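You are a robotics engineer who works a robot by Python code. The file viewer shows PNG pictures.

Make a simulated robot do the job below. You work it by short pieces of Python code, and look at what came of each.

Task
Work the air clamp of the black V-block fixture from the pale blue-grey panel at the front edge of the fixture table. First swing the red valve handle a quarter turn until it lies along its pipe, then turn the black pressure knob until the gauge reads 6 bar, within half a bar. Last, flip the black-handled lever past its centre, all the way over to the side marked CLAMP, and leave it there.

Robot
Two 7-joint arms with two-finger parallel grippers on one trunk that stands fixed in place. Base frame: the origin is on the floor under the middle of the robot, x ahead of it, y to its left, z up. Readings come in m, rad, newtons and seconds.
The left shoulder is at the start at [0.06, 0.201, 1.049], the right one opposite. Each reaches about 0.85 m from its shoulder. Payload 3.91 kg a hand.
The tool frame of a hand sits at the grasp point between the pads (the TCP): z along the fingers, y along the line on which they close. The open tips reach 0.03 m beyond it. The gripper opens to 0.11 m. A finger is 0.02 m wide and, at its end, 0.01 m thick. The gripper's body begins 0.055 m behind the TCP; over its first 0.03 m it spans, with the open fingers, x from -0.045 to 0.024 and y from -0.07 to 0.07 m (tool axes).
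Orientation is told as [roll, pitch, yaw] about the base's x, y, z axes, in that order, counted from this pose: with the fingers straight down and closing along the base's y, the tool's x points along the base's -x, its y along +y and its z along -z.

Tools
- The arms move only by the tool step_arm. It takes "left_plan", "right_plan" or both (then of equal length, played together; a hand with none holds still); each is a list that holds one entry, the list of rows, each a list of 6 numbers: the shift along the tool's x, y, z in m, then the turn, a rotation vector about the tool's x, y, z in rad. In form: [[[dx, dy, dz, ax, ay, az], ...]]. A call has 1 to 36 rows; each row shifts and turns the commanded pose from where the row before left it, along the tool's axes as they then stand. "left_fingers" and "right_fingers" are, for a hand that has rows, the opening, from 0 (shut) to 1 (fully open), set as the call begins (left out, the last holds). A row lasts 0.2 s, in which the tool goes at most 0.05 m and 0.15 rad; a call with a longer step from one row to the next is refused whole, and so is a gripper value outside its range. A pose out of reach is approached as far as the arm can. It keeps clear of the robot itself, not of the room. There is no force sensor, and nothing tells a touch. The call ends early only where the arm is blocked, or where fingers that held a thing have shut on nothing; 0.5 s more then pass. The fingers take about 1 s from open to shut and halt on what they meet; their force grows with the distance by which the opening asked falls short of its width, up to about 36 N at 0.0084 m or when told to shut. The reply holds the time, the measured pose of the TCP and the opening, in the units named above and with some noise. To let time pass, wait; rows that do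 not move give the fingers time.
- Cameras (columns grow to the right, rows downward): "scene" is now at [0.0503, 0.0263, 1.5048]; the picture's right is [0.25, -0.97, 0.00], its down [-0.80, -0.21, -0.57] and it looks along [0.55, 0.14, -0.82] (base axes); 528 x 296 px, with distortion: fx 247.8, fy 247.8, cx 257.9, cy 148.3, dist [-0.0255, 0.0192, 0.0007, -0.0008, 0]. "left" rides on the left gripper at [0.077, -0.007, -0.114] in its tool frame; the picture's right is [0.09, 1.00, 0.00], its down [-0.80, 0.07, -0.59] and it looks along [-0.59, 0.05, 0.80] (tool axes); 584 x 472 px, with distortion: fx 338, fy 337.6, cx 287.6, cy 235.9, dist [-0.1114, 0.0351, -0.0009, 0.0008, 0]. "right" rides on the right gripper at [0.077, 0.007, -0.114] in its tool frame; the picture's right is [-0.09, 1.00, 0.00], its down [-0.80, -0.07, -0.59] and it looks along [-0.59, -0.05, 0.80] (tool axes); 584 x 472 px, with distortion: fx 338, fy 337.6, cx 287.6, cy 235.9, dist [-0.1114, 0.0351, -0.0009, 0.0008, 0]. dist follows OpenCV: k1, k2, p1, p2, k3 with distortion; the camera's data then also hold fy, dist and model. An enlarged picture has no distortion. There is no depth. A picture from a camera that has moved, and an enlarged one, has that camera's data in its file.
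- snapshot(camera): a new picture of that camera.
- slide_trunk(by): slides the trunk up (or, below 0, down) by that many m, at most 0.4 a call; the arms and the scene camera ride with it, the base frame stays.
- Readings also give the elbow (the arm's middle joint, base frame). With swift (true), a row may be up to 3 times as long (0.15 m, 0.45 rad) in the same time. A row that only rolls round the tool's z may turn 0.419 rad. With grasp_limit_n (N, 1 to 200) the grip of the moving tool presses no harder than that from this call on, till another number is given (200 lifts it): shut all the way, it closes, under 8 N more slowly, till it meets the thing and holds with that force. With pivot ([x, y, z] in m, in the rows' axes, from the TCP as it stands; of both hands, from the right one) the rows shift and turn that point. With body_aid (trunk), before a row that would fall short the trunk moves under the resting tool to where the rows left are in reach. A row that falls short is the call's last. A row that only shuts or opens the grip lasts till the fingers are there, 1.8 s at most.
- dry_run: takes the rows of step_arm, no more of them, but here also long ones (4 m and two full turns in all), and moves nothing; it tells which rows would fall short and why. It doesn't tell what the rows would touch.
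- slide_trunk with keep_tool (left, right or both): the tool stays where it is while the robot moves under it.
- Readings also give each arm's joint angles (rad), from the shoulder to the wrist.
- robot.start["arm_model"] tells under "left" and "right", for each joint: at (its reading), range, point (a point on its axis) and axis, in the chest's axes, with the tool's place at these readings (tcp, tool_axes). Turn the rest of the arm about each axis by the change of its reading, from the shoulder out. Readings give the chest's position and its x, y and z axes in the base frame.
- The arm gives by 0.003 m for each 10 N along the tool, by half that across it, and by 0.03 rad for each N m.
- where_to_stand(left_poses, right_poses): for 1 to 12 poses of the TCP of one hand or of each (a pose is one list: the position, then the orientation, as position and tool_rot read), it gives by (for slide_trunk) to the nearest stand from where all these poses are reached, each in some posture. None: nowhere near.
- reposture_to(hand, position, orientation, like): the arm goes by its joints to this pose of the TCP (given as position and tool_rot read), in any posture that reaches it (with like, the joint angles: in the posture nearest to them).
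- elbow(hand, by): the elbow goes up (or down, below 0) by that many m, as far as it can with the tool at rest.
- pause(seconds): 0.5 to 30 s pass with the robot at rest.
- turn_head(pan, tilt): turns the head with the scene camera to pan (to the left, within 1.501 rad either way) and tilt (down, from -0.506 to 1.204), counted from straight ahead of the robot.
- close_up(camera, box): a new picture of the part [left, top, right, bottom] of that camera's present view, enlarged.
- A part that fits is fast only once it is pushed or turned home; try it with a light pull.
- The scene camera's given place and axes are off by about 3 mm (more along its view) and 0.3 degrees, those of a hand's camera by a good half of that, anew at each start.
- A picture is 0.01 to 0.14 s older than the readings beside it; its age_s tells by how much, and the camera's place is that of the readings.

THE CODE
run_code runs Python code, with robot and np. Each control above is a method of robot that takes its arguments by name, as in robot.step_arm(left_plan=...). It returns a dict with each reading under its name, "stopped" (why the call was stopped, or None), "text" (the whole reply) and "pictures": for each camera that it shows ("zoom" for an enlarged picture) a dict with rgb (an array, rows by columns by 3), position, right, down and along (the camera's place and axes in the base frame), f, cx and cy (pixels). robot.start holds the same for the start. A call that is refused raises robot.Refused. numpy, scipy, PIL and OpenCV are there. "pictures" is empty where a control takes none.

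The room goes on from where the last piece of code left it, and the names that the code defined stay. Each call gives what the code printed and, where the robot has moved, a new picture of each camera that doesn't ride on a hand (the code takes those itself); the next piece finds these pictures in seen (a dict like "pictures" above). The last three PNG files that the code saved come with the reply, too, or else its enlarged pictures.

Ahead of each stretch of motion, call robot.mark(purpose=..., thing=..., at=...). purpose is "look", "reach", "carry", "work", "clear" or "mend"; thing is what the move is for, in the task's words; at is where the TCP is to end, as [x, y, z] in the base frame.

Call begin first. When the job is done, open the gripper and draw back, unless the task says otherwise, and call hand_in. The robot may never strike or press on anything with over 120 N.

Request:
begin()

```text
The code runs in /workdir/runs/start0.
time: 0.0
left_position: [0.417, 0.1601, 1.2363]
left_tool_rot: [-0.003, 0.0, -0.002]
left_opening: 0.1101
left_joint angles: [-0.454, 0.239, 0.035, 1.258, -0.332, 1.798, 0.436]
left_elbow: [0.1342, 0.2803, 1.3687]
right_position: [0.3432, -0.1538, 1.2912]
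right_tool_rot: [0.001, 0.002, -0.001]
right_opening: 0.1101
right_joint angles: [0.033, 0.108, 0.728, 1.265, -0.37, 1.993, 0.581]
right_elbow: [0.0933, -0.3164, 1.3646]
trunk travel left (down, up): [-0.493, 0.097]
chest position: [0.0066, 0.006, 1.0533]
chest axes: [[1.0, 0.0, -0.0073], [0.0, 1.0, -0.0059], [0.0073, 0.0059, 1.0]]
head pan, tilt: [0.251, 0.962]
at 0 s; pictures: scene
```

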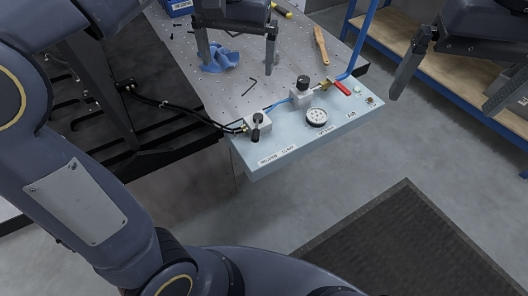

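```python
from PIL import Image
import json
print({k:v for k,v in robot.start.items() if k not in('pictures',)})
def save(p,name):
    Image.fromarray(p['rgb']).save(name)
z=robot.close_up(camera="scene",box=[220,55,400,185]); Z0=z['pictures']['zoom']; save(Z0,'z0.png'); print(z['text'])
print({k:(v if k!='rgb' else v.shape) for k,v in Z0.items()})
l=robot.snapshot(camera="left"); L0=l['pictures']['left']; save(L0,'l0.png')
r=robot.snapshot(camera="right"); R0=r['pictures']['right']; save(R0,'r0.png')
print({k:(v if k!='rgb' else v.shape) for k,v in L0.items()})
print({k:(v if k!='rgb' else v.shape) for k,v in R0.items()})
```

```text
{'stopped': None, 'text': 'time: 0.0\nleft_position: [0.417, 0.1601, 1.2363]\nleft_tool_rot: [-0.003, 0.0, -0.002]\nleft_opening: 0.1101\nleft_joint angles: [-0.454, 0.239, 0.035, 1.258, -0.332, 1.798, 0.436]\nleft_elbow: [0.1342, 0.2803, 1.3687]\nright_position: [0.3432, -0.1538, 1.2912]\nright_tool_rot: [0.001, 0.002, -0.001]\nright_opening: 0.1101\nright_joint angles: [0.033, 0.108, 0.728, 1.265, -0.37, 1.993, 0.581]\nright_elbow: [0.0933, -0.3164, 1.3646]\ntrunk travel left (down, up): [-0.493, 0.097]\nchest position: [0.0066, 0.006, 1.0533]\nchest axes: [[1.0, 0.0, -0.0073], [0.0, 1.0, -0.0059], [0.0073, 0.0059, 1.0]]\nhead pan, tilt: [0.251, 0.962]', 'time': 0.0, 'left_position': [0.417, 0.1601, 1.2363], 'left_tool_rot': [-0.003, 0.0, -0.002], 'left_opening': 0.1101, 'left_joint angles': [-0.454, 0.239, 0.035, 1.258, -0.332, 1.798, 0.436], 'left_elbow': [0.1342, 0.2803, 1.3687], 'right_position': [0.3432, -0.1538, 1.2912], 'right_tool_rot': [0.001, 0.002, -0.001], 'right_opening': 0.1101, 'right_joint angles': [0.033, 0.108, 0.728, 1.265, -0.37, 1.993, 0.581], 'right_elbow': [0.0933, -0.3164, 1.3646], 'trunk travel left (down, up)':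 [-0.493, 0.097], 'chest position': [0.0066, 0.006, 1.0533], 'chest axes': [[1.0, 0.0, -0.0073], [0.0, 1.0, -0.0059], [0.0073, 0.0059, 1.0]], 'head pan, tilt': [0.251, 0.962], 'arm_model': {'left': {'at': [-0.45344, 0.23841, 0.03508, 1.25873, -0.33231, 1.79786, 0.43633], 'range': [[-2.25147, 2.25147], [-1.46608, 2.05949], [-2.56563, 2.56563], [0.03491, 2.6529], [-2.86234, 2.86234], [-2.00713, 2.00713], [-3.00197, 3.00197]], 'point': [[0.0534, 0.1409, -0.1538], [0.0523, 0.1952, -0.0023], [0.0732, 0.2186, 0.0941], [0.1217, 0.2731, 0.3192], [0.2096, 0.2318, 0.3425], [0.3962, 0.1438, 0.392], [0.3972, 0.1446, 0.322]], 'axis': [[-0.0069, 0.3374, 0.9414], [0.4402, 0.8463, -0.3001], [-0.2053, -0.2304, -0.9512], [0.4706, 0.8289, -0.3024], [-0.8797, 0.4144, -0.2333], [0.4227, 0.9061, 0.0157], [-0.0142, -0.0106, 0.9999]], 'slides': [False, False, False, False, False, False, False], 'tcp': [0.3991, 0.146, 0.187], 'tool_axes': [[-0.9999, 0.0002, -0.0142], [0.0, 0.9999, 0.0107], [0.0142, 0.0106, -0.9999]]}, 'right': {'at': [0.03246, 0.10751, 0.72815, 1.26606, -0.37036, 1.99386, 0.58189], 'range': [[-2.25147, 2.25147], [-1.46608, 2.05949], [-2.56563, 2.56563], [0.03491, 2.6529], [-2.86234, 2.86234], [-2.00713, 2.00713], [-3.00197, 3.00197]], 'point': [[0.0535, -0.1515, -0.1555], [0.0524, -0.2076, -0.0047], [0.0625, -0.243, 0.0898], [0.0863, -0.3258, 0.3102], [0.1619, -0.2763, 0.3527], [0.3226, -0.1713, 0.4431], [0.3235, -0.1705, 0.3732]], 'axis': [[0.0069, 0.3484, -0.9373], [0.03, 0.9368, 0.3485], [0.1004, -0.3497, 0.9315], [-0.6395, 0.6945, 0.3297], [0.7572, 0.4949, 0.4262], [-0.548, 0.8365, 0.0024], [0.0132, 0.0115, -0.9999]], 'slides': [False, False, False, False, False, False, False], 'tcp': [0.3253, -0.169, 0.2382], 'tool_axes': [[-0.9999, 0.0019, -0.0131], [0.0018, 0.9999, 0.0115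], [0.0132, 0.0115, -0.9999]]}}}
2.26 times; it has an f, cx and cy of its own
{'position': array([0.0503, 0.0263, 1.5048]), 'right': array([ 0.2484, -0.9686,  0.0039]), 'down': array([-0.7984, -0.207 , -0.5654]), 'along': array([ 0.5485,  0.1373, -0.8248]), 'f': 559.7, 'cx': 144.8, 'cy': 212.8, 'age_s': 0.033, 'rgb': (296, 528, 3)}
{'position': array([0.3428, 0.1532, 1.351 ]), 'right': array([-8.820e-02,  9.961e-01, -6.000e-04]), 'down': array([0.8024, 0.0714, 0.5925]), 'along': array([ 0.5903,  0.0517, -0.8056]), 'f': 338.0, 'cx': 287.6, 'cy': 235.9, 'fy': 337.6, 'dist': array([-0.1114,  0.0351, -0.0009,  0.0008,  0.    ]), 'model': 'radial', 'age_s': 0.046, 'rgb': (472, 584, 3)}
{'position': array([ 0.2668, -0.1484,  1.4059]), 'right': array([8.910e-02, 9.961e-01, 5.000e-04]), 'down': array([ 0.8015, -0.072 ,  0.5936]), 'along': array([ 0.5913, -0.0525, -0.8048]), 'f': 338.0, 'cx': 287.6, 'cy': 235.9, 'fy': 337.6, 'dist': array([-0.1114,  0.0351, -0.0009,  0.0008,  0.    ]), 'model': 'radial', 'age_s': 0.031, 'rgb': (472, 584, 3)}
at 0 s; pictures: z0.png, l0.png, r0.png
```

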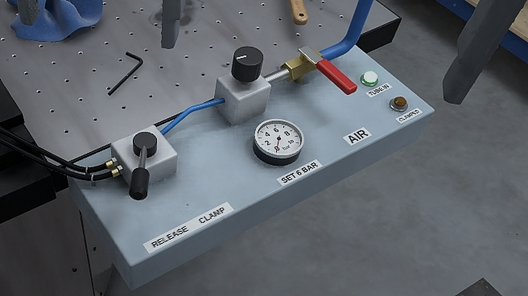

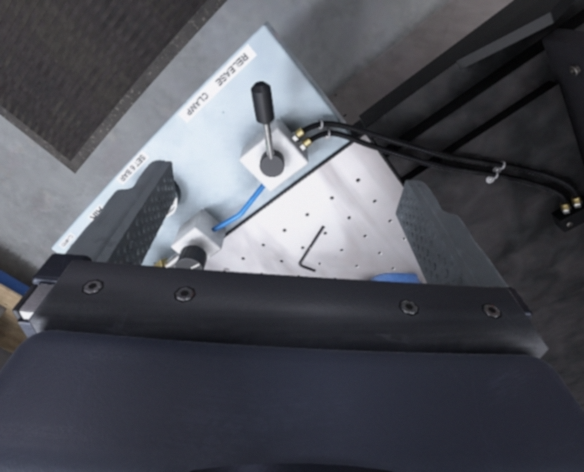

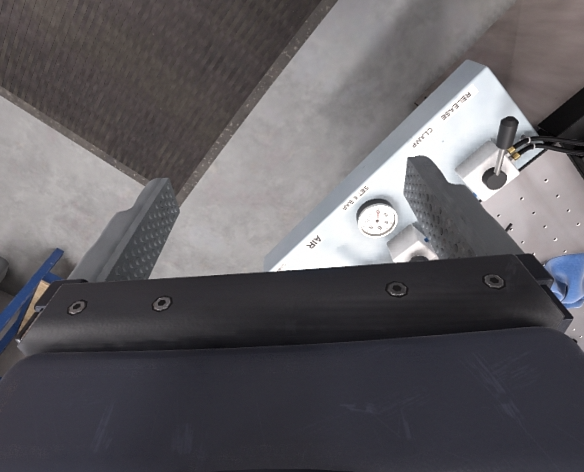

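```python
def zoom(cam,box,name=None,scale=2):
    z=robot.close_up(camera=cam,box=box)['pictures']['zoom']
    if name:
        im=Image.fromarray(z['rgb']); im=im.resize((im.width*scale,im.height*scale),Image.LANCZOS); im.save(name)
    return z
Zv=zoom('scene',[288,58,376,108],'zv.png')
Zl=zoom('scene',[218,100,306,150],'zl.png')
Zg=zoom('scene',[280,90,368,140],'zg.png')
for z in (Zv,Zl,Zg): print({k:(v if k!='rgb' else v.shape) for k,v in z.items()})
```

```text
{'position': array([0.0503, 0.0263, 1.5048]), 'right': array([ 0.2484, -0.9686,  0.0039]), 'down': array([-0.7984, -0.207 , -0.5654]), 'along': array([ 0.5485,  0.1373, -0.8248]), 'f': 1446.5, 'cx': -171.9, 'cy': 531.7, 'age_s': 0.033, 'rgb': (296, 528, 3)}
{'position': array([0.0503, 0.0263, 1.5048]), 'right': array([ 0.2484, -0.9686,  0.0039]), 'down': array([-0.7984, -0.207 , -0.5654]), 'along': array([ 0.5485,  0.1373, -0.8248]), 'f': 1465.7, 'cx': 239.4, 'cy': 286.3, 'age_s': 0.033, 'rgb': (296, 528, 3)}
{'position': array([0.0503, 0.0263, 1.5048]), 'right': array([ 0.2484, -0.9686,  0.0039]), 'down': array([-0.7984, -0.207 , -0.5654]), 'along': array([ 0.5485,  0.1373, -0.8248]), 'f': 1456.0, 'cx': -126.7, 'cy': 344.9, 'age_s': 0.033, 'rgb': (296, 528, 3)}
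at 0 s; pictures: zv.png, zl.png, zg.png
```

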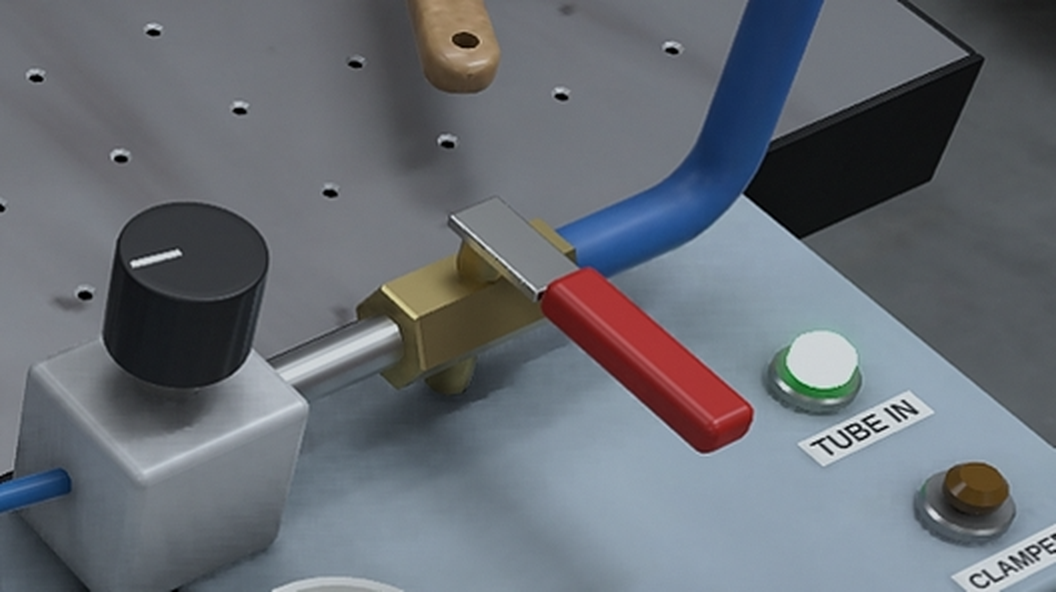

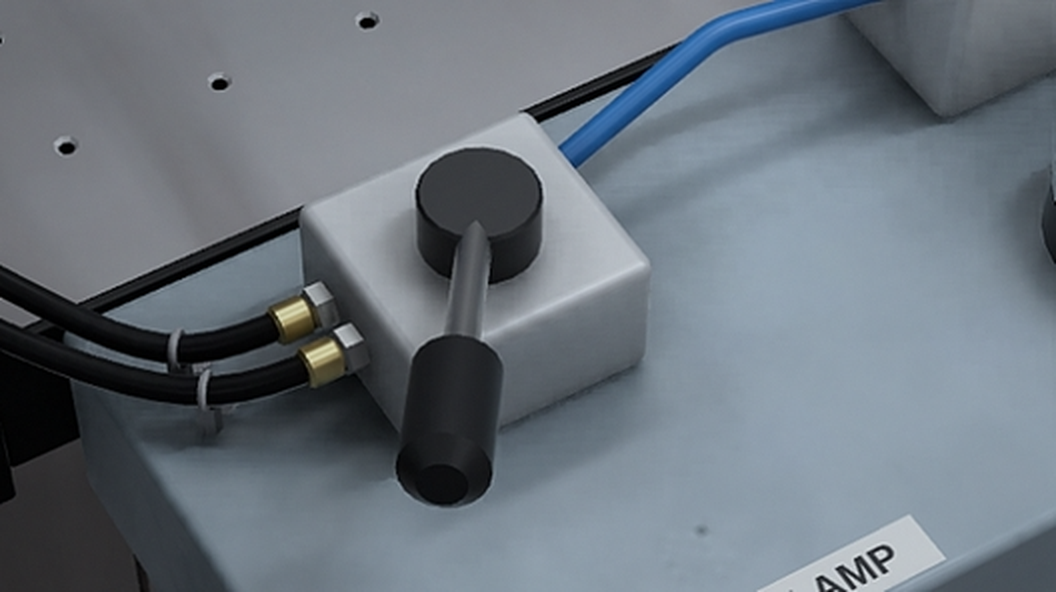

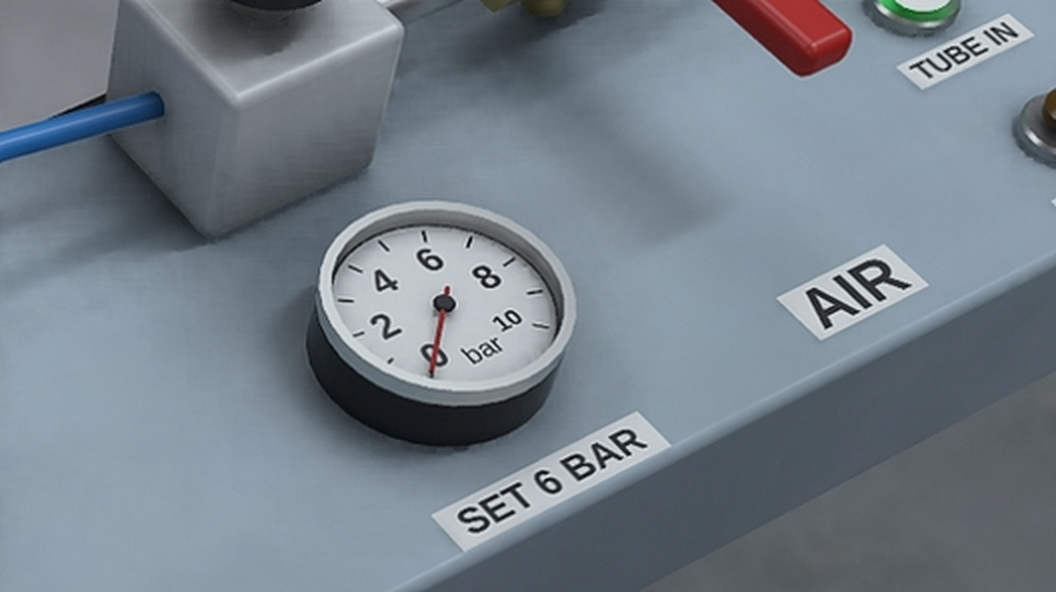

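```python
ZL1=zoom('left',[200,70,330,190],'zl1.png')
ZL2=zoom('left',[140,170,260,280],'zl2.png')
ZR1=zoom('right',[335,180,450,275],'zr1.png')
for z in (ZL1,ZL2,ZR1): print({k:(v if k!='rgb' else v.shape) for k,v in z.items()})
```

```text
{'position': array([0.3428, 0.1532, 1.351 ]), 'right': array([-8.820e-02,  9.961e-01, -6.000e-04]), 'down': array([0.8024, 0.0714, 0.5925]), 'along': array([ 0.5903,  0.0517, -0.8056]), 'f': 1279.3, 'cx': 381.1, 'cy': 649.1, 'age_s': 0.046, 'rgb': (475, 584, 3)}
{'position': array([0.3428, 0.1532, 1.351 ]), 'right': array([-8.820e-02,  9.961e-01, -6.000e-04]), 'down': array([0.8024, 0.0714, 0.5925]), 'along': array([ 0.5903,  0.0517, -0.8056]), 'f': 1422.5, 'cx': 668.7, 'cy': 284.3, 'age_s': 0.046, 'rgb': (475, 584, 3)}
{'position': array([ 0.2668, -0.1484,  1.4059]), 'right': array([8.910e-02, 9.961e-01, 5.000e-04]), 'down': array([ 0.8015, -0.072 ,  0.5936]), 'along': array([ 0.5913, -0.0525, -0.8048]), 'f': 1643.1, 'cx': -229.0, 'cy': 279.1, 'age_s': 0.031, 'rgb': (475, 584, 3)}
at 0 s; pictures: zl1.png, zl2.png, zr1.png
```

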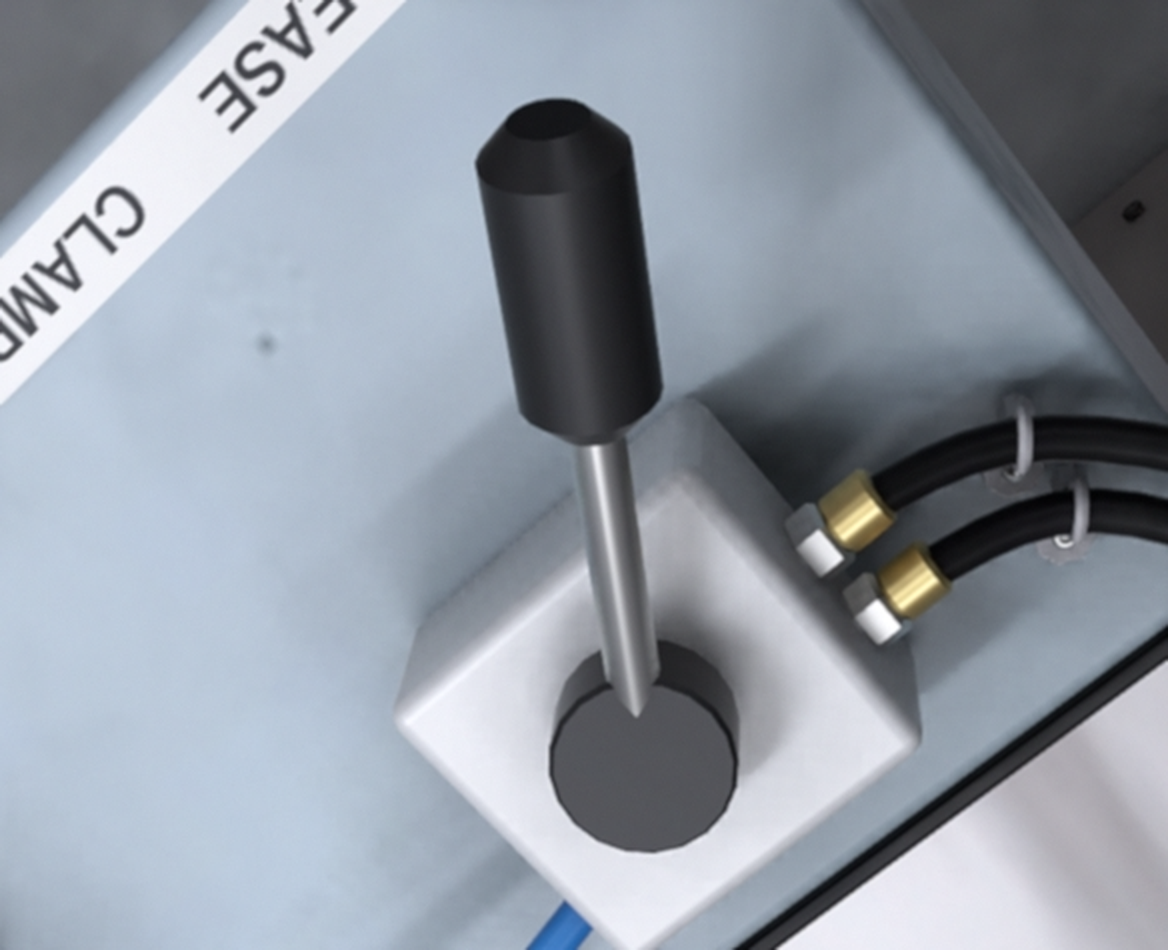

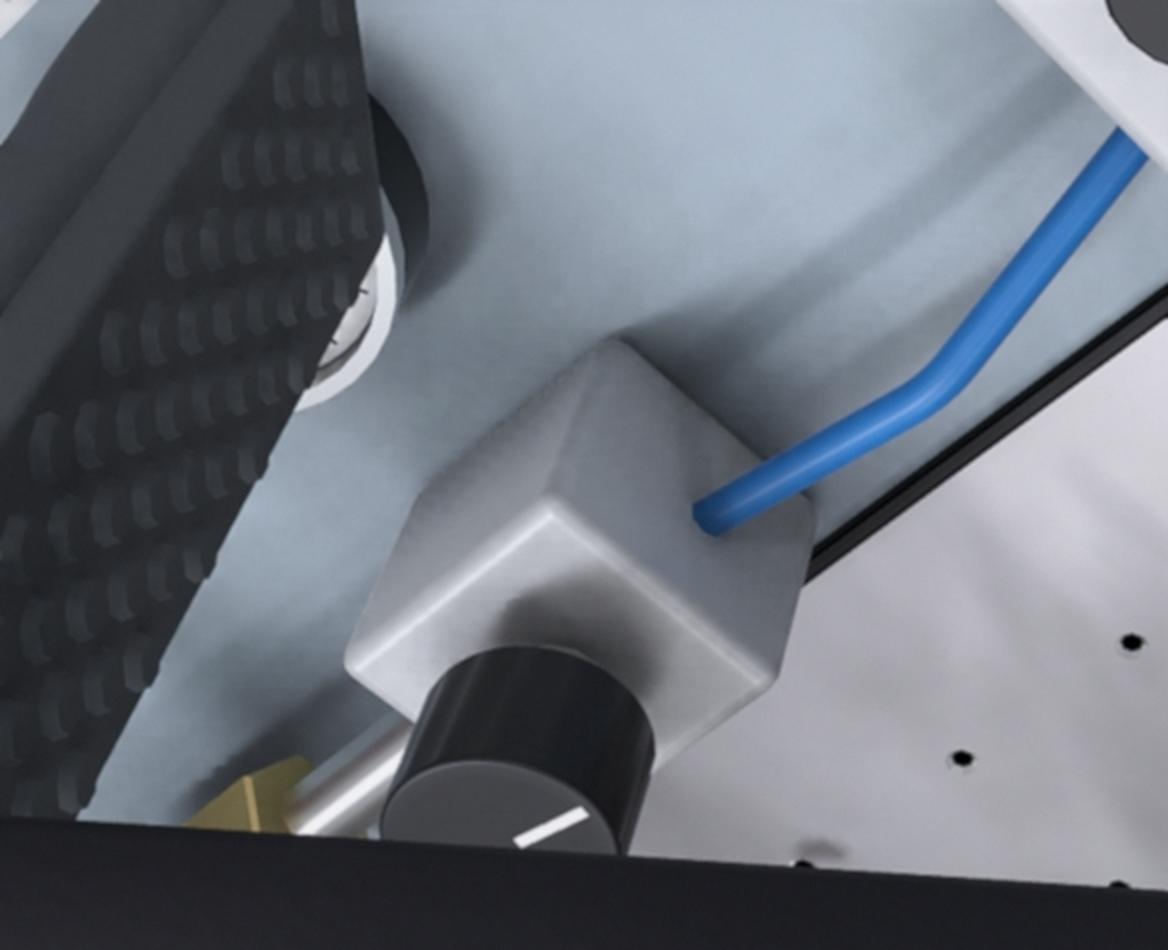

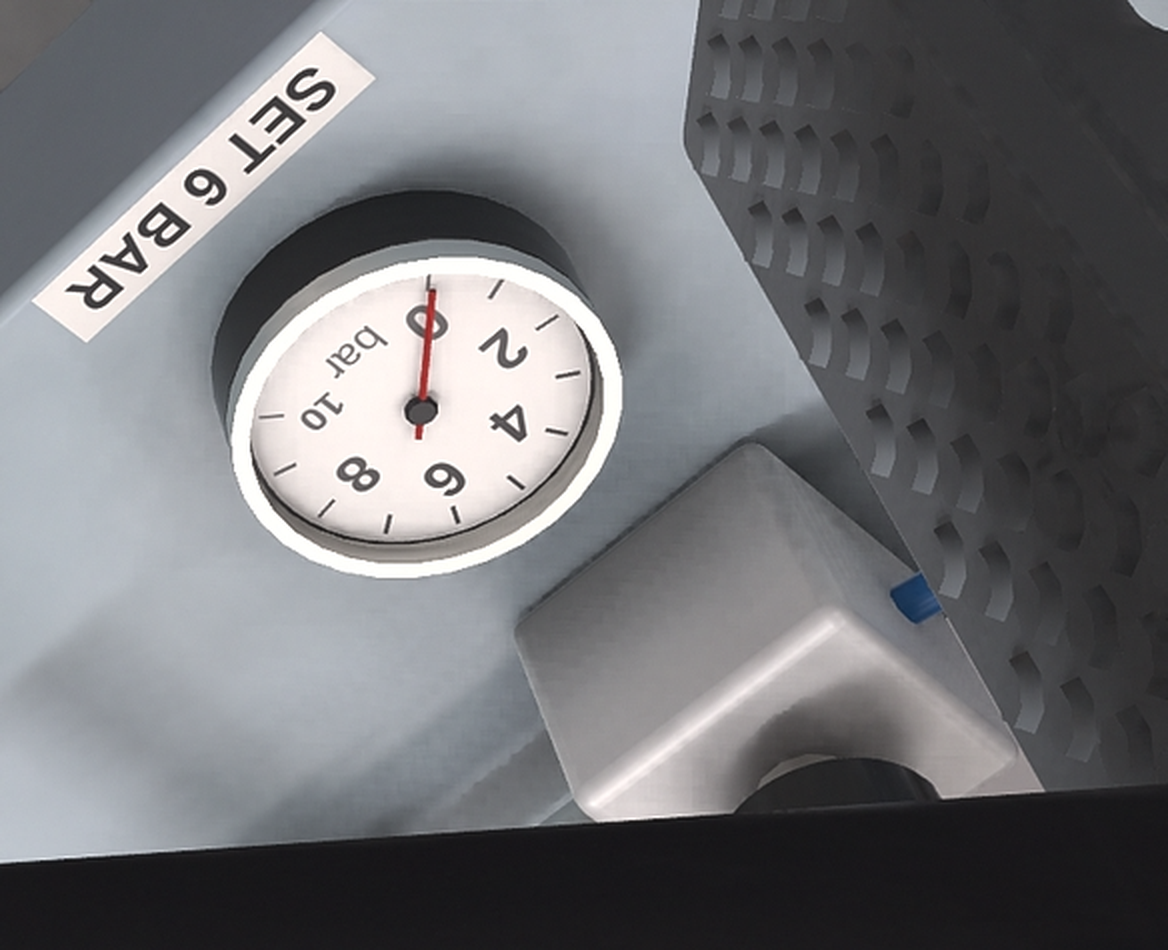

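```python
ZR2=zoom('right',[440,100,560,210],'zr2.png')
ZR3=zoom('right',[260,50,540,280],'zr3.png')
ZS=zoom('scene',[220,60,400,185],'zs.png',3)
for z in (ZR2,ZR3,ZS): print({k:(v if k!='rgb' else v.shape) for k,v in z.items()})
```

```text
{'position': array([ 0.2668, -0.1484,  1.4059]), 'right': array([8.910e-02, 9.961e-01, 5.000e-04]), 'down': array([ 0.8015, -0.072 ,  0.5936]), 'along': array([ 0.5913, -0.0525, -0.8048]), 'f': 1340.6, 'cx': -598.0, 'cy': 579.6, 'age_s': 0.031, 'rgb': (475, 584, 3)}
{'position': array([ 0.2668, -0.1484,  1.4059]), 'right': array([8.910e-02, 9.961e-01, 5.000e-04]), 'down': array([ 0.8015, -0.072 ,  0.5936]), 'along': array([ 0.5913, -0.0525, -0.8048]), 'f': 648.2, 'cx': 58.2, 'cy': 384.7, 'age_s': 0.031, 'rgb': (475, 584, 3)}
{'position': array([0.0503, 0.0263, 1.5048]), 'right': array([ 0.2484, -0.9686,  0.0039]), 'down': array([-0.7984, -0.207 , -0.5654]), 'along': array([ 0.5485,  0.1373, -0.8248]), 'f': 582.2, 'cx': 140.0, 'cy': 209.5, 'age_s': 0.033, 'rgb': (296, 528, 3)}
at 0 s; pictures: zr2.png, zr3.png, zs.png
```

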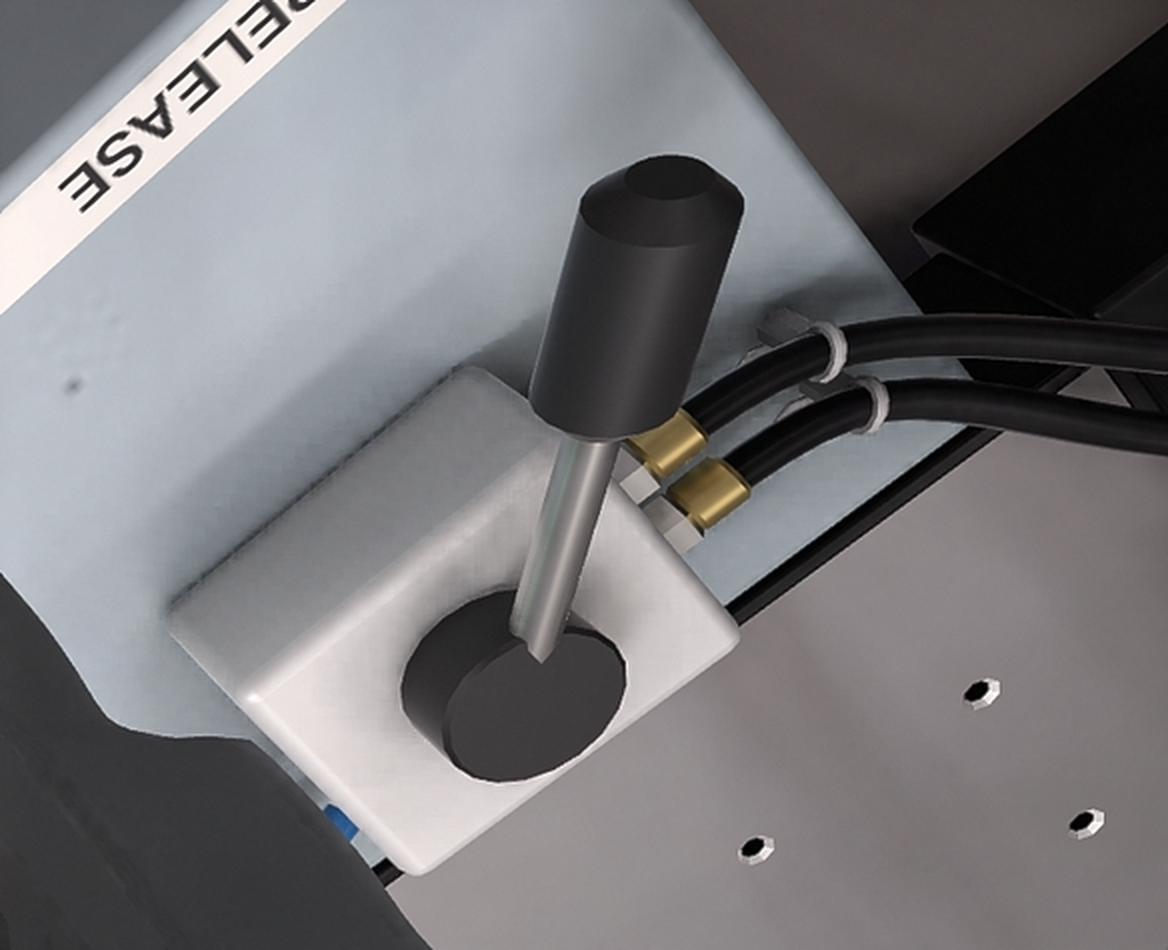

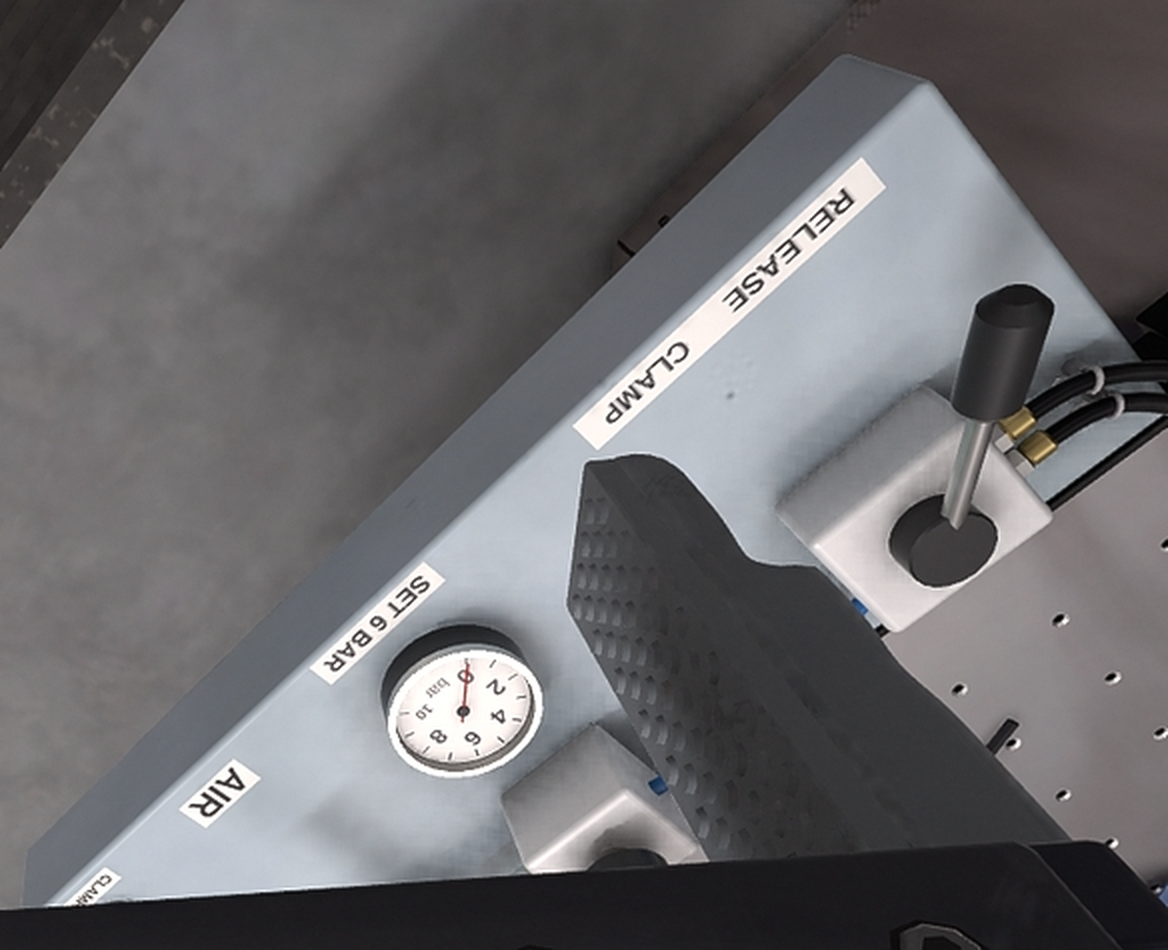

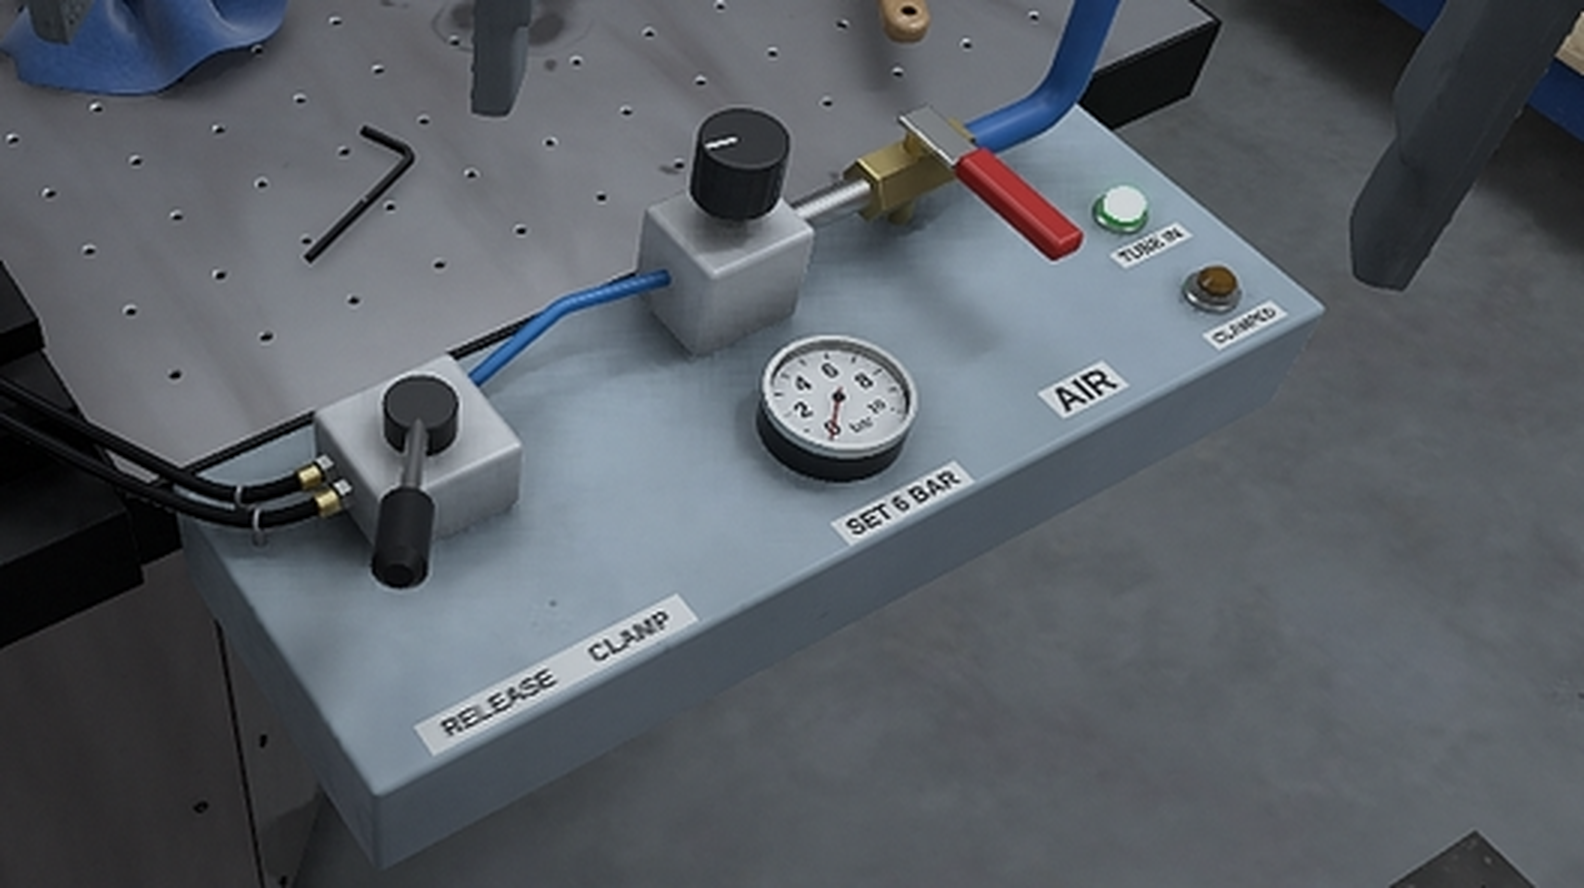

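```python
np.set_printoptions(precision=4,suppress=True)
def ray(p,u,v,s=2):
    u=(u+0.5)/s-0.5; v=(v+0.5)/s-0.5
    d=p['along']+p['right']*(u-p['cx'])/p['f']+p['down']*(v-p['cy'])/p['f']
    return np.array(p['position']),d/np.linalg.norm(d)
def tri(*rs):
    A=np.zeros((3,3));b=np.zeros(3)
    for o,d in rs:
        M=np.eye(3)-np.outer(d,d);A+=M;b+=M@o
    x=np.linalg.solve(A,b)
    return x,np.array([np.linalg.norm(np.cross(x-o,d)) for o,d in rs])
def onz(r,z):
    o,d=r;return o+d*(z-o[2])/d[2]
def proj(p,X,s=2):
    d=np.array(X)-p['position'];z=d@p['along']
    return np.array([(p['cx']+p['f']*(d@p['right'])/z+0.5)*s-0.5,(p['cy']+p['f']*(d@p['down'])/z+0.5)*s-0.5])
print('hub top',tri(ray(Zl,479,192),ray(ZL1,644,764),ray(ZR2,535,704)))
print('lever tip',tri(ray(Zl,444,484),ray(ZL1,548,119),ray(ZR2,669,177)))
print('rod/hub',tri(ray(Zl,476,221),ray(ZL1,637,716),ray(ZR2,542,662)))
print('spot',tri(ray(Zl,701,530),ray(ZL1,266,344),ray(ZR2,72,386)))
print('block corner',tri(ray(Zl,647,265),ray(ZL1,401,718),ray(ZR2,251,699)))
print('block corner2',tri(ray(Zl,303,210),ray(ZL1,918,742),ray(ZR2,738,636)))
print('gauge c',tri(ray(Zg,445,302),ray(ZR1,422,412)))
print('reg corner',tri(ray(Zv,142,476),ray(ZL2,552,507),ray(ZR1,836,619)))
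print('reg corner2',tri(ray(Zv,305,403),ray(ZL2,351,667),ray(ZR1,590,806)))
print('reg corner3',tri(ray(Zv,34,368),ray(ZL2,768,684),ray(ZR1,1015,757)))
print('knob mark in',tri(ray(Zv,181,253),ray(ZL2,517,843)))
print('knob mark out',tri(ray(Zv,132,264),ray(ZL2,586,812)))
print('label',tri(ray(Zg,432,516),ray(ZR1,375,77)),tri(ray(Zg,639,411),ray(ZR1,87,343)),tri(ray(Zg,670,444),ray(ZR1,32,300)),tri(ray(Zg,463,551),ray(ZR1,322,32)))
print('panel corner',tri(ray(ZS,377,795,3),ray(ZR3,925,80)))
print('AIR',tri(ray(Zg,777,298),ray(ZR3,261,778)),tri(ray(Zg,885,244),ray(ZR3,205,828)))
print('REL',tri(ray(ZS,415,728,3),ray(ZR3,886,186)),tri(ray(ZS,677,593,3),ray(ZR3,598,449)))
```

```text
hub top (array([0.5206, 0.1474, 0.9616]), array([0.0026, 0.0021, 0.002 ]))
lever tip (array([0.4195, 0.1293, 0.9797]), array([0.0024, 0.0023, 0.0027]))
rod/hub (array([0.512 , 0.1459, 0.9614]), array([0.0025, 0.0021, 0.002 ]))
spot (array([0.4765, 0.078 , 0.9021]), array([0.0024, 0.0019, 0.0021]))
block corner (array([0.5251, 0.1054, 0.9419]), array([0.003 , 0.0021, 0.0017]))
block corner2 (array([0.5202, 0.1934, 0.943 ]), array([0.0026, 0.0025, 0.0023]))
gauge c (array([ 0.596 , -0.025 ,  0.9334]), array([0.0002, 0.0002]))
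reg corner (array([0.6313, 0.0424, 0.9558]), array([0.0032, 0.002 , 0.0014]))
reg corner2 (array([0.6702, 0.0041, 0.9557]), array([0.0036, 0.0023, 0.0014]))
reg corner3 (array([0.665 , 0.078 , 0.9569]), array([0.0034, 0.0022, 0.0016]))
knob mark in (array([0.6767, 0.0424, 0.9927]), array([0.0018, 0.0018]))
knob mark out (array([0.6685, 0.0544, 0.993 ]), array([0.0019, 0.0019]))
label (array([ 0.5412, -0.0322,  0.9127]), array([0.0002, 0.0002])) (array([ 0.5884, -0.0804,  0.915 ]), array([0.0005, 0.0005])) (array([ 0.5799, -0.0897,  0.9135]), array([0., 0.])) (array([ 0.5323, -0.0413,  0.912 ]), array([0.0001, 0.0001]))
panel corner (array([0.3655, 0.1218, 0.9091]), array([0.0013, 0.0013]))
AIR (array([ 0.6371, -0.1133,  0.9159]), array([0.0005, 0.0005])) (array([ 0.6654, -0.1411,  0.9154]), array([0.0005, 0.0005]))
REL (array([0.3978, 0.1152, 0.9117]), array([0.0005, 0.0005])) (array([0.4882, 0.0257, 0.9126]), array([0.0006, 0.0006]))
at 0 s; pictures: none, as the robot has not moved
```

```python
from scipy.optimize import least_squares
from scipy.spatial.transform import Rotation as Rot
obs={
'hub':[('s',Zl,479,192,2),('l',ZL1,644,764,2),('r',ZR2,535,704,2)],
'tip':[('s',Zl,444,484,2),('l',ZL1,548,119,2),('r',ZR2,669,177,2)],
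'rodhub':[('s',Zl,476,221,2),('l',ZL1,637,716,2),('r',ZR2,542,662,2)],
'p_spot':[('s',Zl,701,530,2),('l',ZL1,266,344,2),('r',ZR2,72,386,2)],
'b1':[('s',Zl,647,265,2),('l',ZL1,401,718,2),('r',ZR2,251,699,2)],
'b2':[('s',Zl,303,210,2),('l',ZL1,918,742,2),('r',ZR2,738,636,2)],
'gauge':[('s',Zg,445,302,2),('r',ZR1,422,412,2)],
'r1':[('s',Zv,142,476,2),('l',ZL2,552,507,2),('r',ZR1,836,619,2)],
'r2':[('s',Zv,305,403,2),('l',ZL2,351,667,2),('r',ZR1,590,806,2)],
'r3':[('s',Zv,34,368,2),('l',ZL2,768,684,2),('r',ZR1,1015,757,2)],
'm1':[('s',Zv,181,253,2),('l',ZL2,517,843,2)],
'm2':[('s',Zv,132,264,2),('l',ZL2,586,812,2)],
'p_l1':[('s',Zg,432,516,2),('r',ZR1,375,77,2)],
'p_l2':[('s',Zg,639,411,2),('r',ZR1,87,343,2)],
'p_l3':[('s',Zg,670,444,2),('r',ZR1,32,300,2)],
'p_l4':[('s',Zg,463,551,2),('r',ZR1,322,32,2)],
'p_a1':[('s',Zg,777,298,2),('r',ZR3,261,778,2)],
'p_a2':[('s',Zg,885,244,2),('r',ZR3,205,828,2)],
'p_r1':[('s',ZS,415,728,3),('r',ZR3,886,186,2)],
'p_r2':[('s',ZS,677,593,3),('r',ZR3,598,449,2)],
}
def adj(p,e):
    R=Rot.from_rotvec(e[3:]).as_matrix();q=dict(p)
    q['position']=p['position']+e[:3]
    for k in('right','down','along'):q[k]=R@p[k]
    return q
names=list(obs)
X0=np.array([tri(*[ray(p,u,v,s) for c,p,u,v,s in obs[n]])[0] for n in names])
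def res(x):
    E={'s':x[:6],'l':x[6:12],'r':x[12:18]};zp=x[18];X=x[19:].reshape(-1,3);r=[]
    for n,Xi in zip(names,X):
        for c,p,u,v,s in obs[n]:
            r+=list((proj(adj(p,E[c]),Xi,s)-[u,v])/(4 if n[0] in 'br' and len(n)==2 else 1.5))
        if n.startswith('p_'): r.append((Xi[2]-zp)/0.0004)
    r+=list(x[:3]/0.003)+list(x[3:6]/0.005)+list(x[6:9]/0.002)+list(x[9:12]/0.004)+list(x[12:15]/0.002)+list(x[15:18]/0.004)
    return np.array(r)
sol=least_squares(res,np.r_[np.zeros(18),0.905,X0.ravel()],x_scale=0.001)
print(sol.cost,sol.x[:19]); P=dict(zip(names,sol.x[19:].reshape(-1,3)))
for n in names: print(n,P[n])
Es=sol.x[:6]
cov=np.linalg.inv(sol.jac.T@sol.jac);print(np.sqrt(np.diag(cov))[:25])
Zv2=zoom('scene',[305,60,375,100],'zv2.png',3)
Zw=zoom('scene',[130,0,420,165],'zw.png',3)
```

```text
9.739540490888489 [-0.0016  0.0002 -0.      0.0016  0.0011  0.0031 -0.0017  0.      0.0013
 -0.0011 -0.0012  0.001   0.0024 -0.0001 -0.0013 -0.0005  0.0016 -0.0054
  0.8976]
hub [0.5244 0.1489 0.9549]
tip [0.4211 0.1303 0.9752]
rodhub [0.5155 0.1474 0.9552]
p_spot [0.4784 0.0783 0.8975]
b1 [0.5282 0.1063 0.9362]
b2 [0.5246 0.1961 0.9353]
gauge [ 0.6081 -0.0234  0.9176]
r1 [0.6355 0.0425 0.9505]
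r2 [0.6744 0.0038 0.9508]
r3 [0.6707 0.0786 0.9506]
m1 [0.6716 0.0443 0.9965]
m2 [0.6637 0.0562 0.9965]
p_l1 [ 0.5509 -0.0308  0.8976]
p_l2 [ 0.6009 -0.0804  0.8977]
p_l3 [ 0.591  -0.09    0.8976]
p_l4 [ 0.5414 -0.0403  0.8976]
p_a1 [ 0.6519 -0.1145  0.8977]
p_a2 [ 0.6805 -0.143   0.8976]
p_r1 [0.4037 0.1201 0.8977]
p_r2 [0.4966 0.0285 0.8977]
[0.0023 0.0021 0.0021 0.0028 0.003  0.0027 0.0016 0.0017 0.0016 0.0034
 0.0032 0.0031 0.0015 0.0018 0.0015 0.0032 0.0029 0.0028 0.0047 0.003
 0.0021 0.0043 0.0022 0.0019 0.0039]
at 0 s; pictures: zv2.png, zw.png
```

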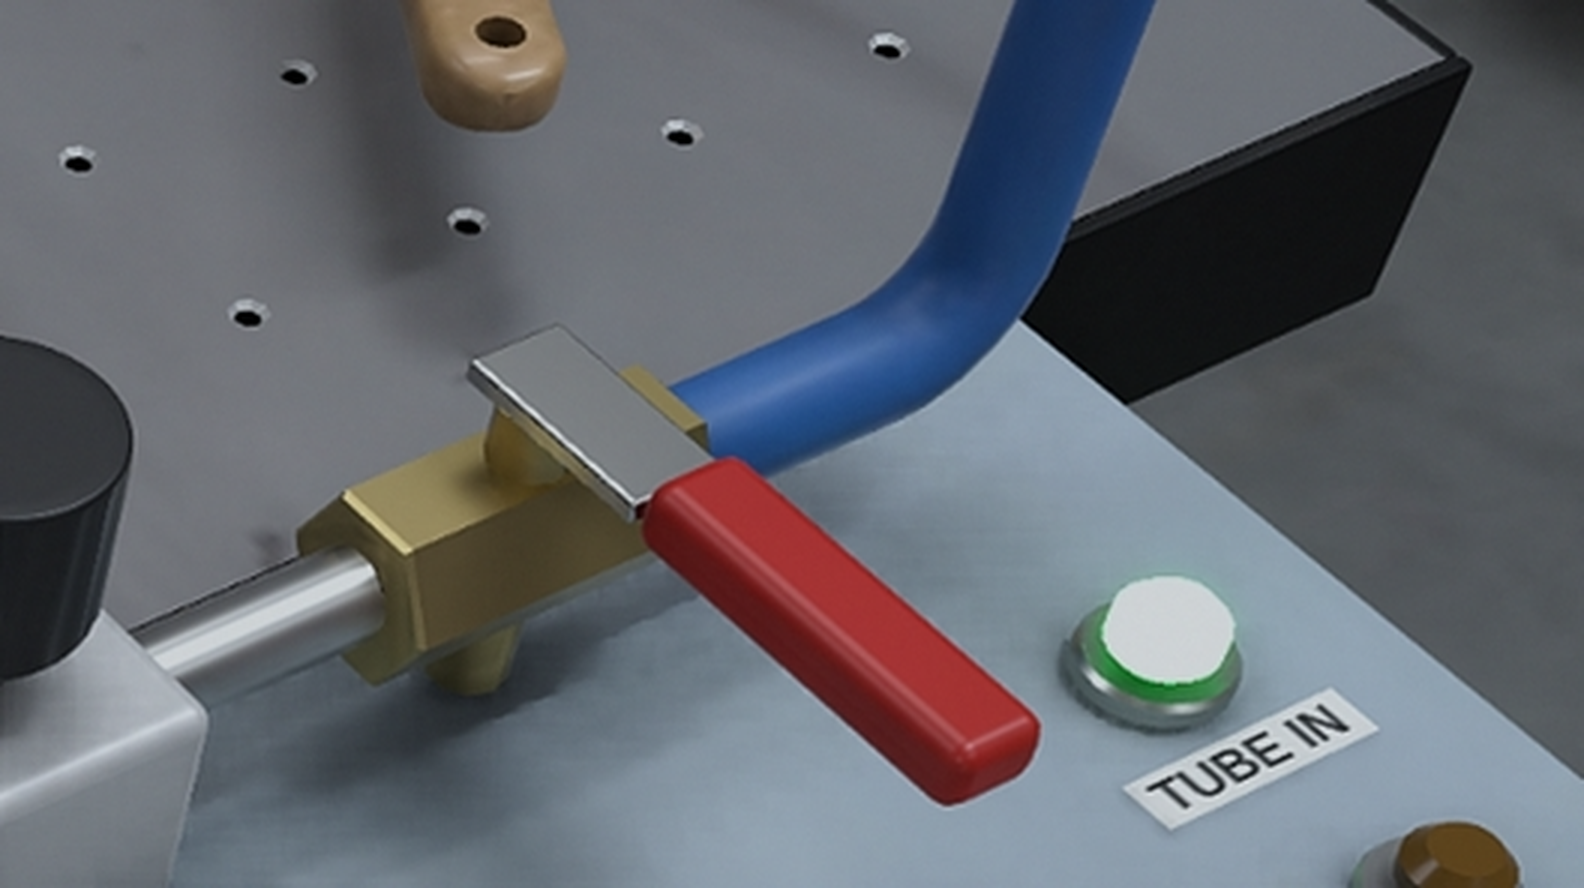

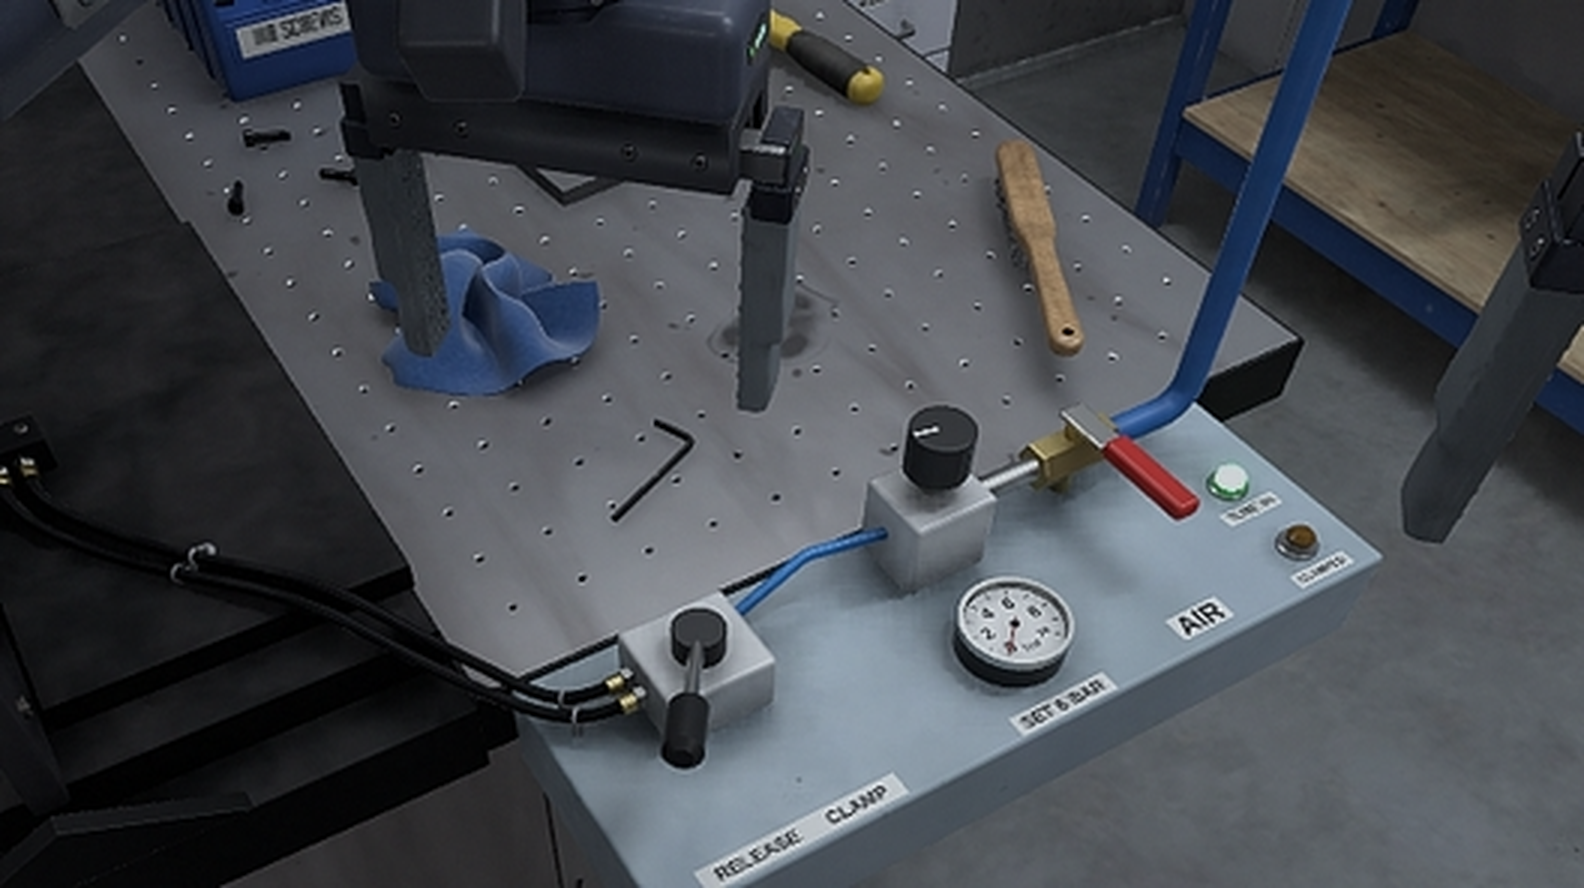

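```python
U=P['p_l2']-P['p_r1'];U[2]=0;U/=np.linalg.norm(U)
U2=P['p_r2']-P['p_r1'];U2[2]=0;U2/=np.linalg.norm(U2);print(U,U2,np.degrees(np.arctan2(U2[1],U2[0])))
a=onz(ray(adj(ZS,Es),377,795,3),.8976);b=onz(ray(adj(ZS,Es),1322,308,3),.8976);print(a,b,np.linalg.norm(a-b),np.degrees(np.arctan2(*(b-a)[[1,0]])))
U=(b-a)/np.linalg.norm(b-a);V=np.cross([0,0,1],U)
K=onz(ray(adj(Zv,Es),193,251),0.9965);print('knob',K)
for uv in[(118,245),(268,258),(193,202),(193,300)]:print(onz(ray(adj(Zv,Es),*uv),0.9965)-K)
def onpl(r,p0,n):
    o,d=r;return o+d*((p0-o)@n)/(d@n)
def pf(X):return np.array([(X-K)@U,(X-K)@V,X[2]])
A=adj(Zv2,Es)
for n,uv in dict(hextop_l=(378,523),hextop_r=(672,395),stembase=(528,460),foot=(466,672),bend=(960,320),hoseup=(1083,0),hose0=(720,425),pipe=(360,590),plate=(545,375)).items():
    X=onpl(ray(A,*uv,3),K,V);print(n,X,pf(X))
for uv in [(1325,0),(1260,190),(1200,360)]:
    X=onpl(ray(adj(Zw,Es),*uv,3),K,V);print('hose',X,pf(X))
for z in(0.96,0.965,0.97):
  print(z)
  for n,uv in dict(c1=(472,363),c2=(558,323),c3=(636,503),red1=(655,490),red2=(735,458),tip1=(960,757),tip2=(1037,718)).items():
    X=onz(ray(A,*uv,3),z);print(n,X,pf(X))
print('lamp',pf(onz(ray(A,1152,672,3),0.90)),pf(a),pf(b))
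```

```text
[ 0.7012 -0.713   0.    ] [ 0.7119 -0.7023  0.    ] -44.61341696877643
[0.3701 0.1266 0.8976] [ 0.7432 -0.2438  0.8976] 0.525780139328817 -44.786840379570066
knob [0.6729 0.0414 0.9965]
[-0.0027  0.0195  0.    ]
[ 0.0023 -0.0195  0.    ]
[0.0196 0.003  0.    ]
[-0.019  -0.0029  0.    ]
hextop_l [ 0.7328 -0.018   0.942 ] [0.0843 0.     0.942 ]
hextop_r [ 0.7745 -0.0594  0.9418] [0.1431 0.     0.9418]
stembase [ 0.754  -0.0391  0.9414] [0.1142 0.     0.9414]
foot [ 0.7542 -0.0393  0.8978] [0.1145 0.     0.8978]
bend [ 0.8204 -0.105   0.9298] [ 0.2078 -0.      0.9298]
hoseup [ 0.8211 -0.1057  0.9898] [0.2088 0.     0.9898]
hose0 [ 0.7844 -0.0692  0.93  ] [0.157 0.    0.93 ]
pipe [ 0.7329 -0.0181  0.9286] [ 0.0844 -0.      0.9286]
plate [ 0.7526 -0.0377  0.9586] [0.1123 0.     0.9586]
hose [ 0.8171 -0.1017  1.1826] [0.2031 0.     1.1826]
hose [ 0.8204 -0.105   1.0796] [0.2077 0.     1.0796]
hose [ 0.8228 -0.1074  0.9626] [0.2111 0.     0.9626]
0.96
c1 [ 0.7508 -0.0265  0.96  ] [0.1031 0.0067 0.96  ]
c2 [ 0.7635 -0.0384  0.96  ] [0.1205 0.0072 0.96  ]
c3 [ 0.7251 -0.0534  0.96  ] [ 0.1038 -0.0306  0.96  ]
red1 [ 0.7287 -0.0559  0.96  ] [ 0.1082 -0.0298  0.96  ]
red2 [ 0.739 -0.067  0.96 ] [ 0.1233 -0.0304  0.96  ]
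tip1 [ 0.6822 -0.1031  0.96  ] [ 0.1083 -0.0961  0.96  ]
tip2 [ 0.6932 -0.1135  0.96  ] [ 0.1235 -0.0956  0.96  ]
0.965
c1 [ 0.7444 -0.026   0.965 ] [0.0982 0.0025 0.965 ]
c2 [ 0.757  -0.0378  0.965 ] [0.1154 0.003  0.965 ]
c3 [ 0.7189 -0.0527  0.965 ] [ 0.0989 -0.0344  0.965 ]
red1 [ 0.7225 -0.0552  0.965 ] [ 0.1032 -0.0336  0.965 ]
red2 [ 0.7327 -0.0661  0.965 ] [ 0.1182 -0.0342  0.965 ]
tip1 [ 0.6763 -0.1019  0.965 ] [ 0.1034 -0.0993  0.965 ]
tip2 [ 0.6873 -0.1122  0.965 ] [ 0.1184 -0.0989  0.965 ]
0.97
c1 [ 0.7379 -0.0255  0.97  ] [ 0.0932 -0.0017  0.97  ]
c2 [ 0.7504 -0.0372  0.97  ] [ 0.1103 -0.0012  0.97  ]
c3 [ 0.7127 -0.052   0.97  ] [ 0.094  -0.0383  0.97  ]
red1 [ 0.7163 -0.0544  0.97  ] [ 0.0982 -0.0375  0.97  ]
red2 [ 0.7264 -0.0653  0.97  ] [ 0.1131 -0.0381  0.97  ]
tip1 [ 0.6705 -0.1007  0.97  ] [ 0.0984 -0.1026  0.97  ]
tip2 [ 0.6814 -0.1109  0.97  ] [ 0.1133 -0.1022  0.97  ]
lamp [ 0.2082 -0.058   0.9   ] [-0.275  -0.1529  0.8976] [ 0.2508 -0.1529  0.8976]
at 0 s; pictures: none, as the robot has not moved
```

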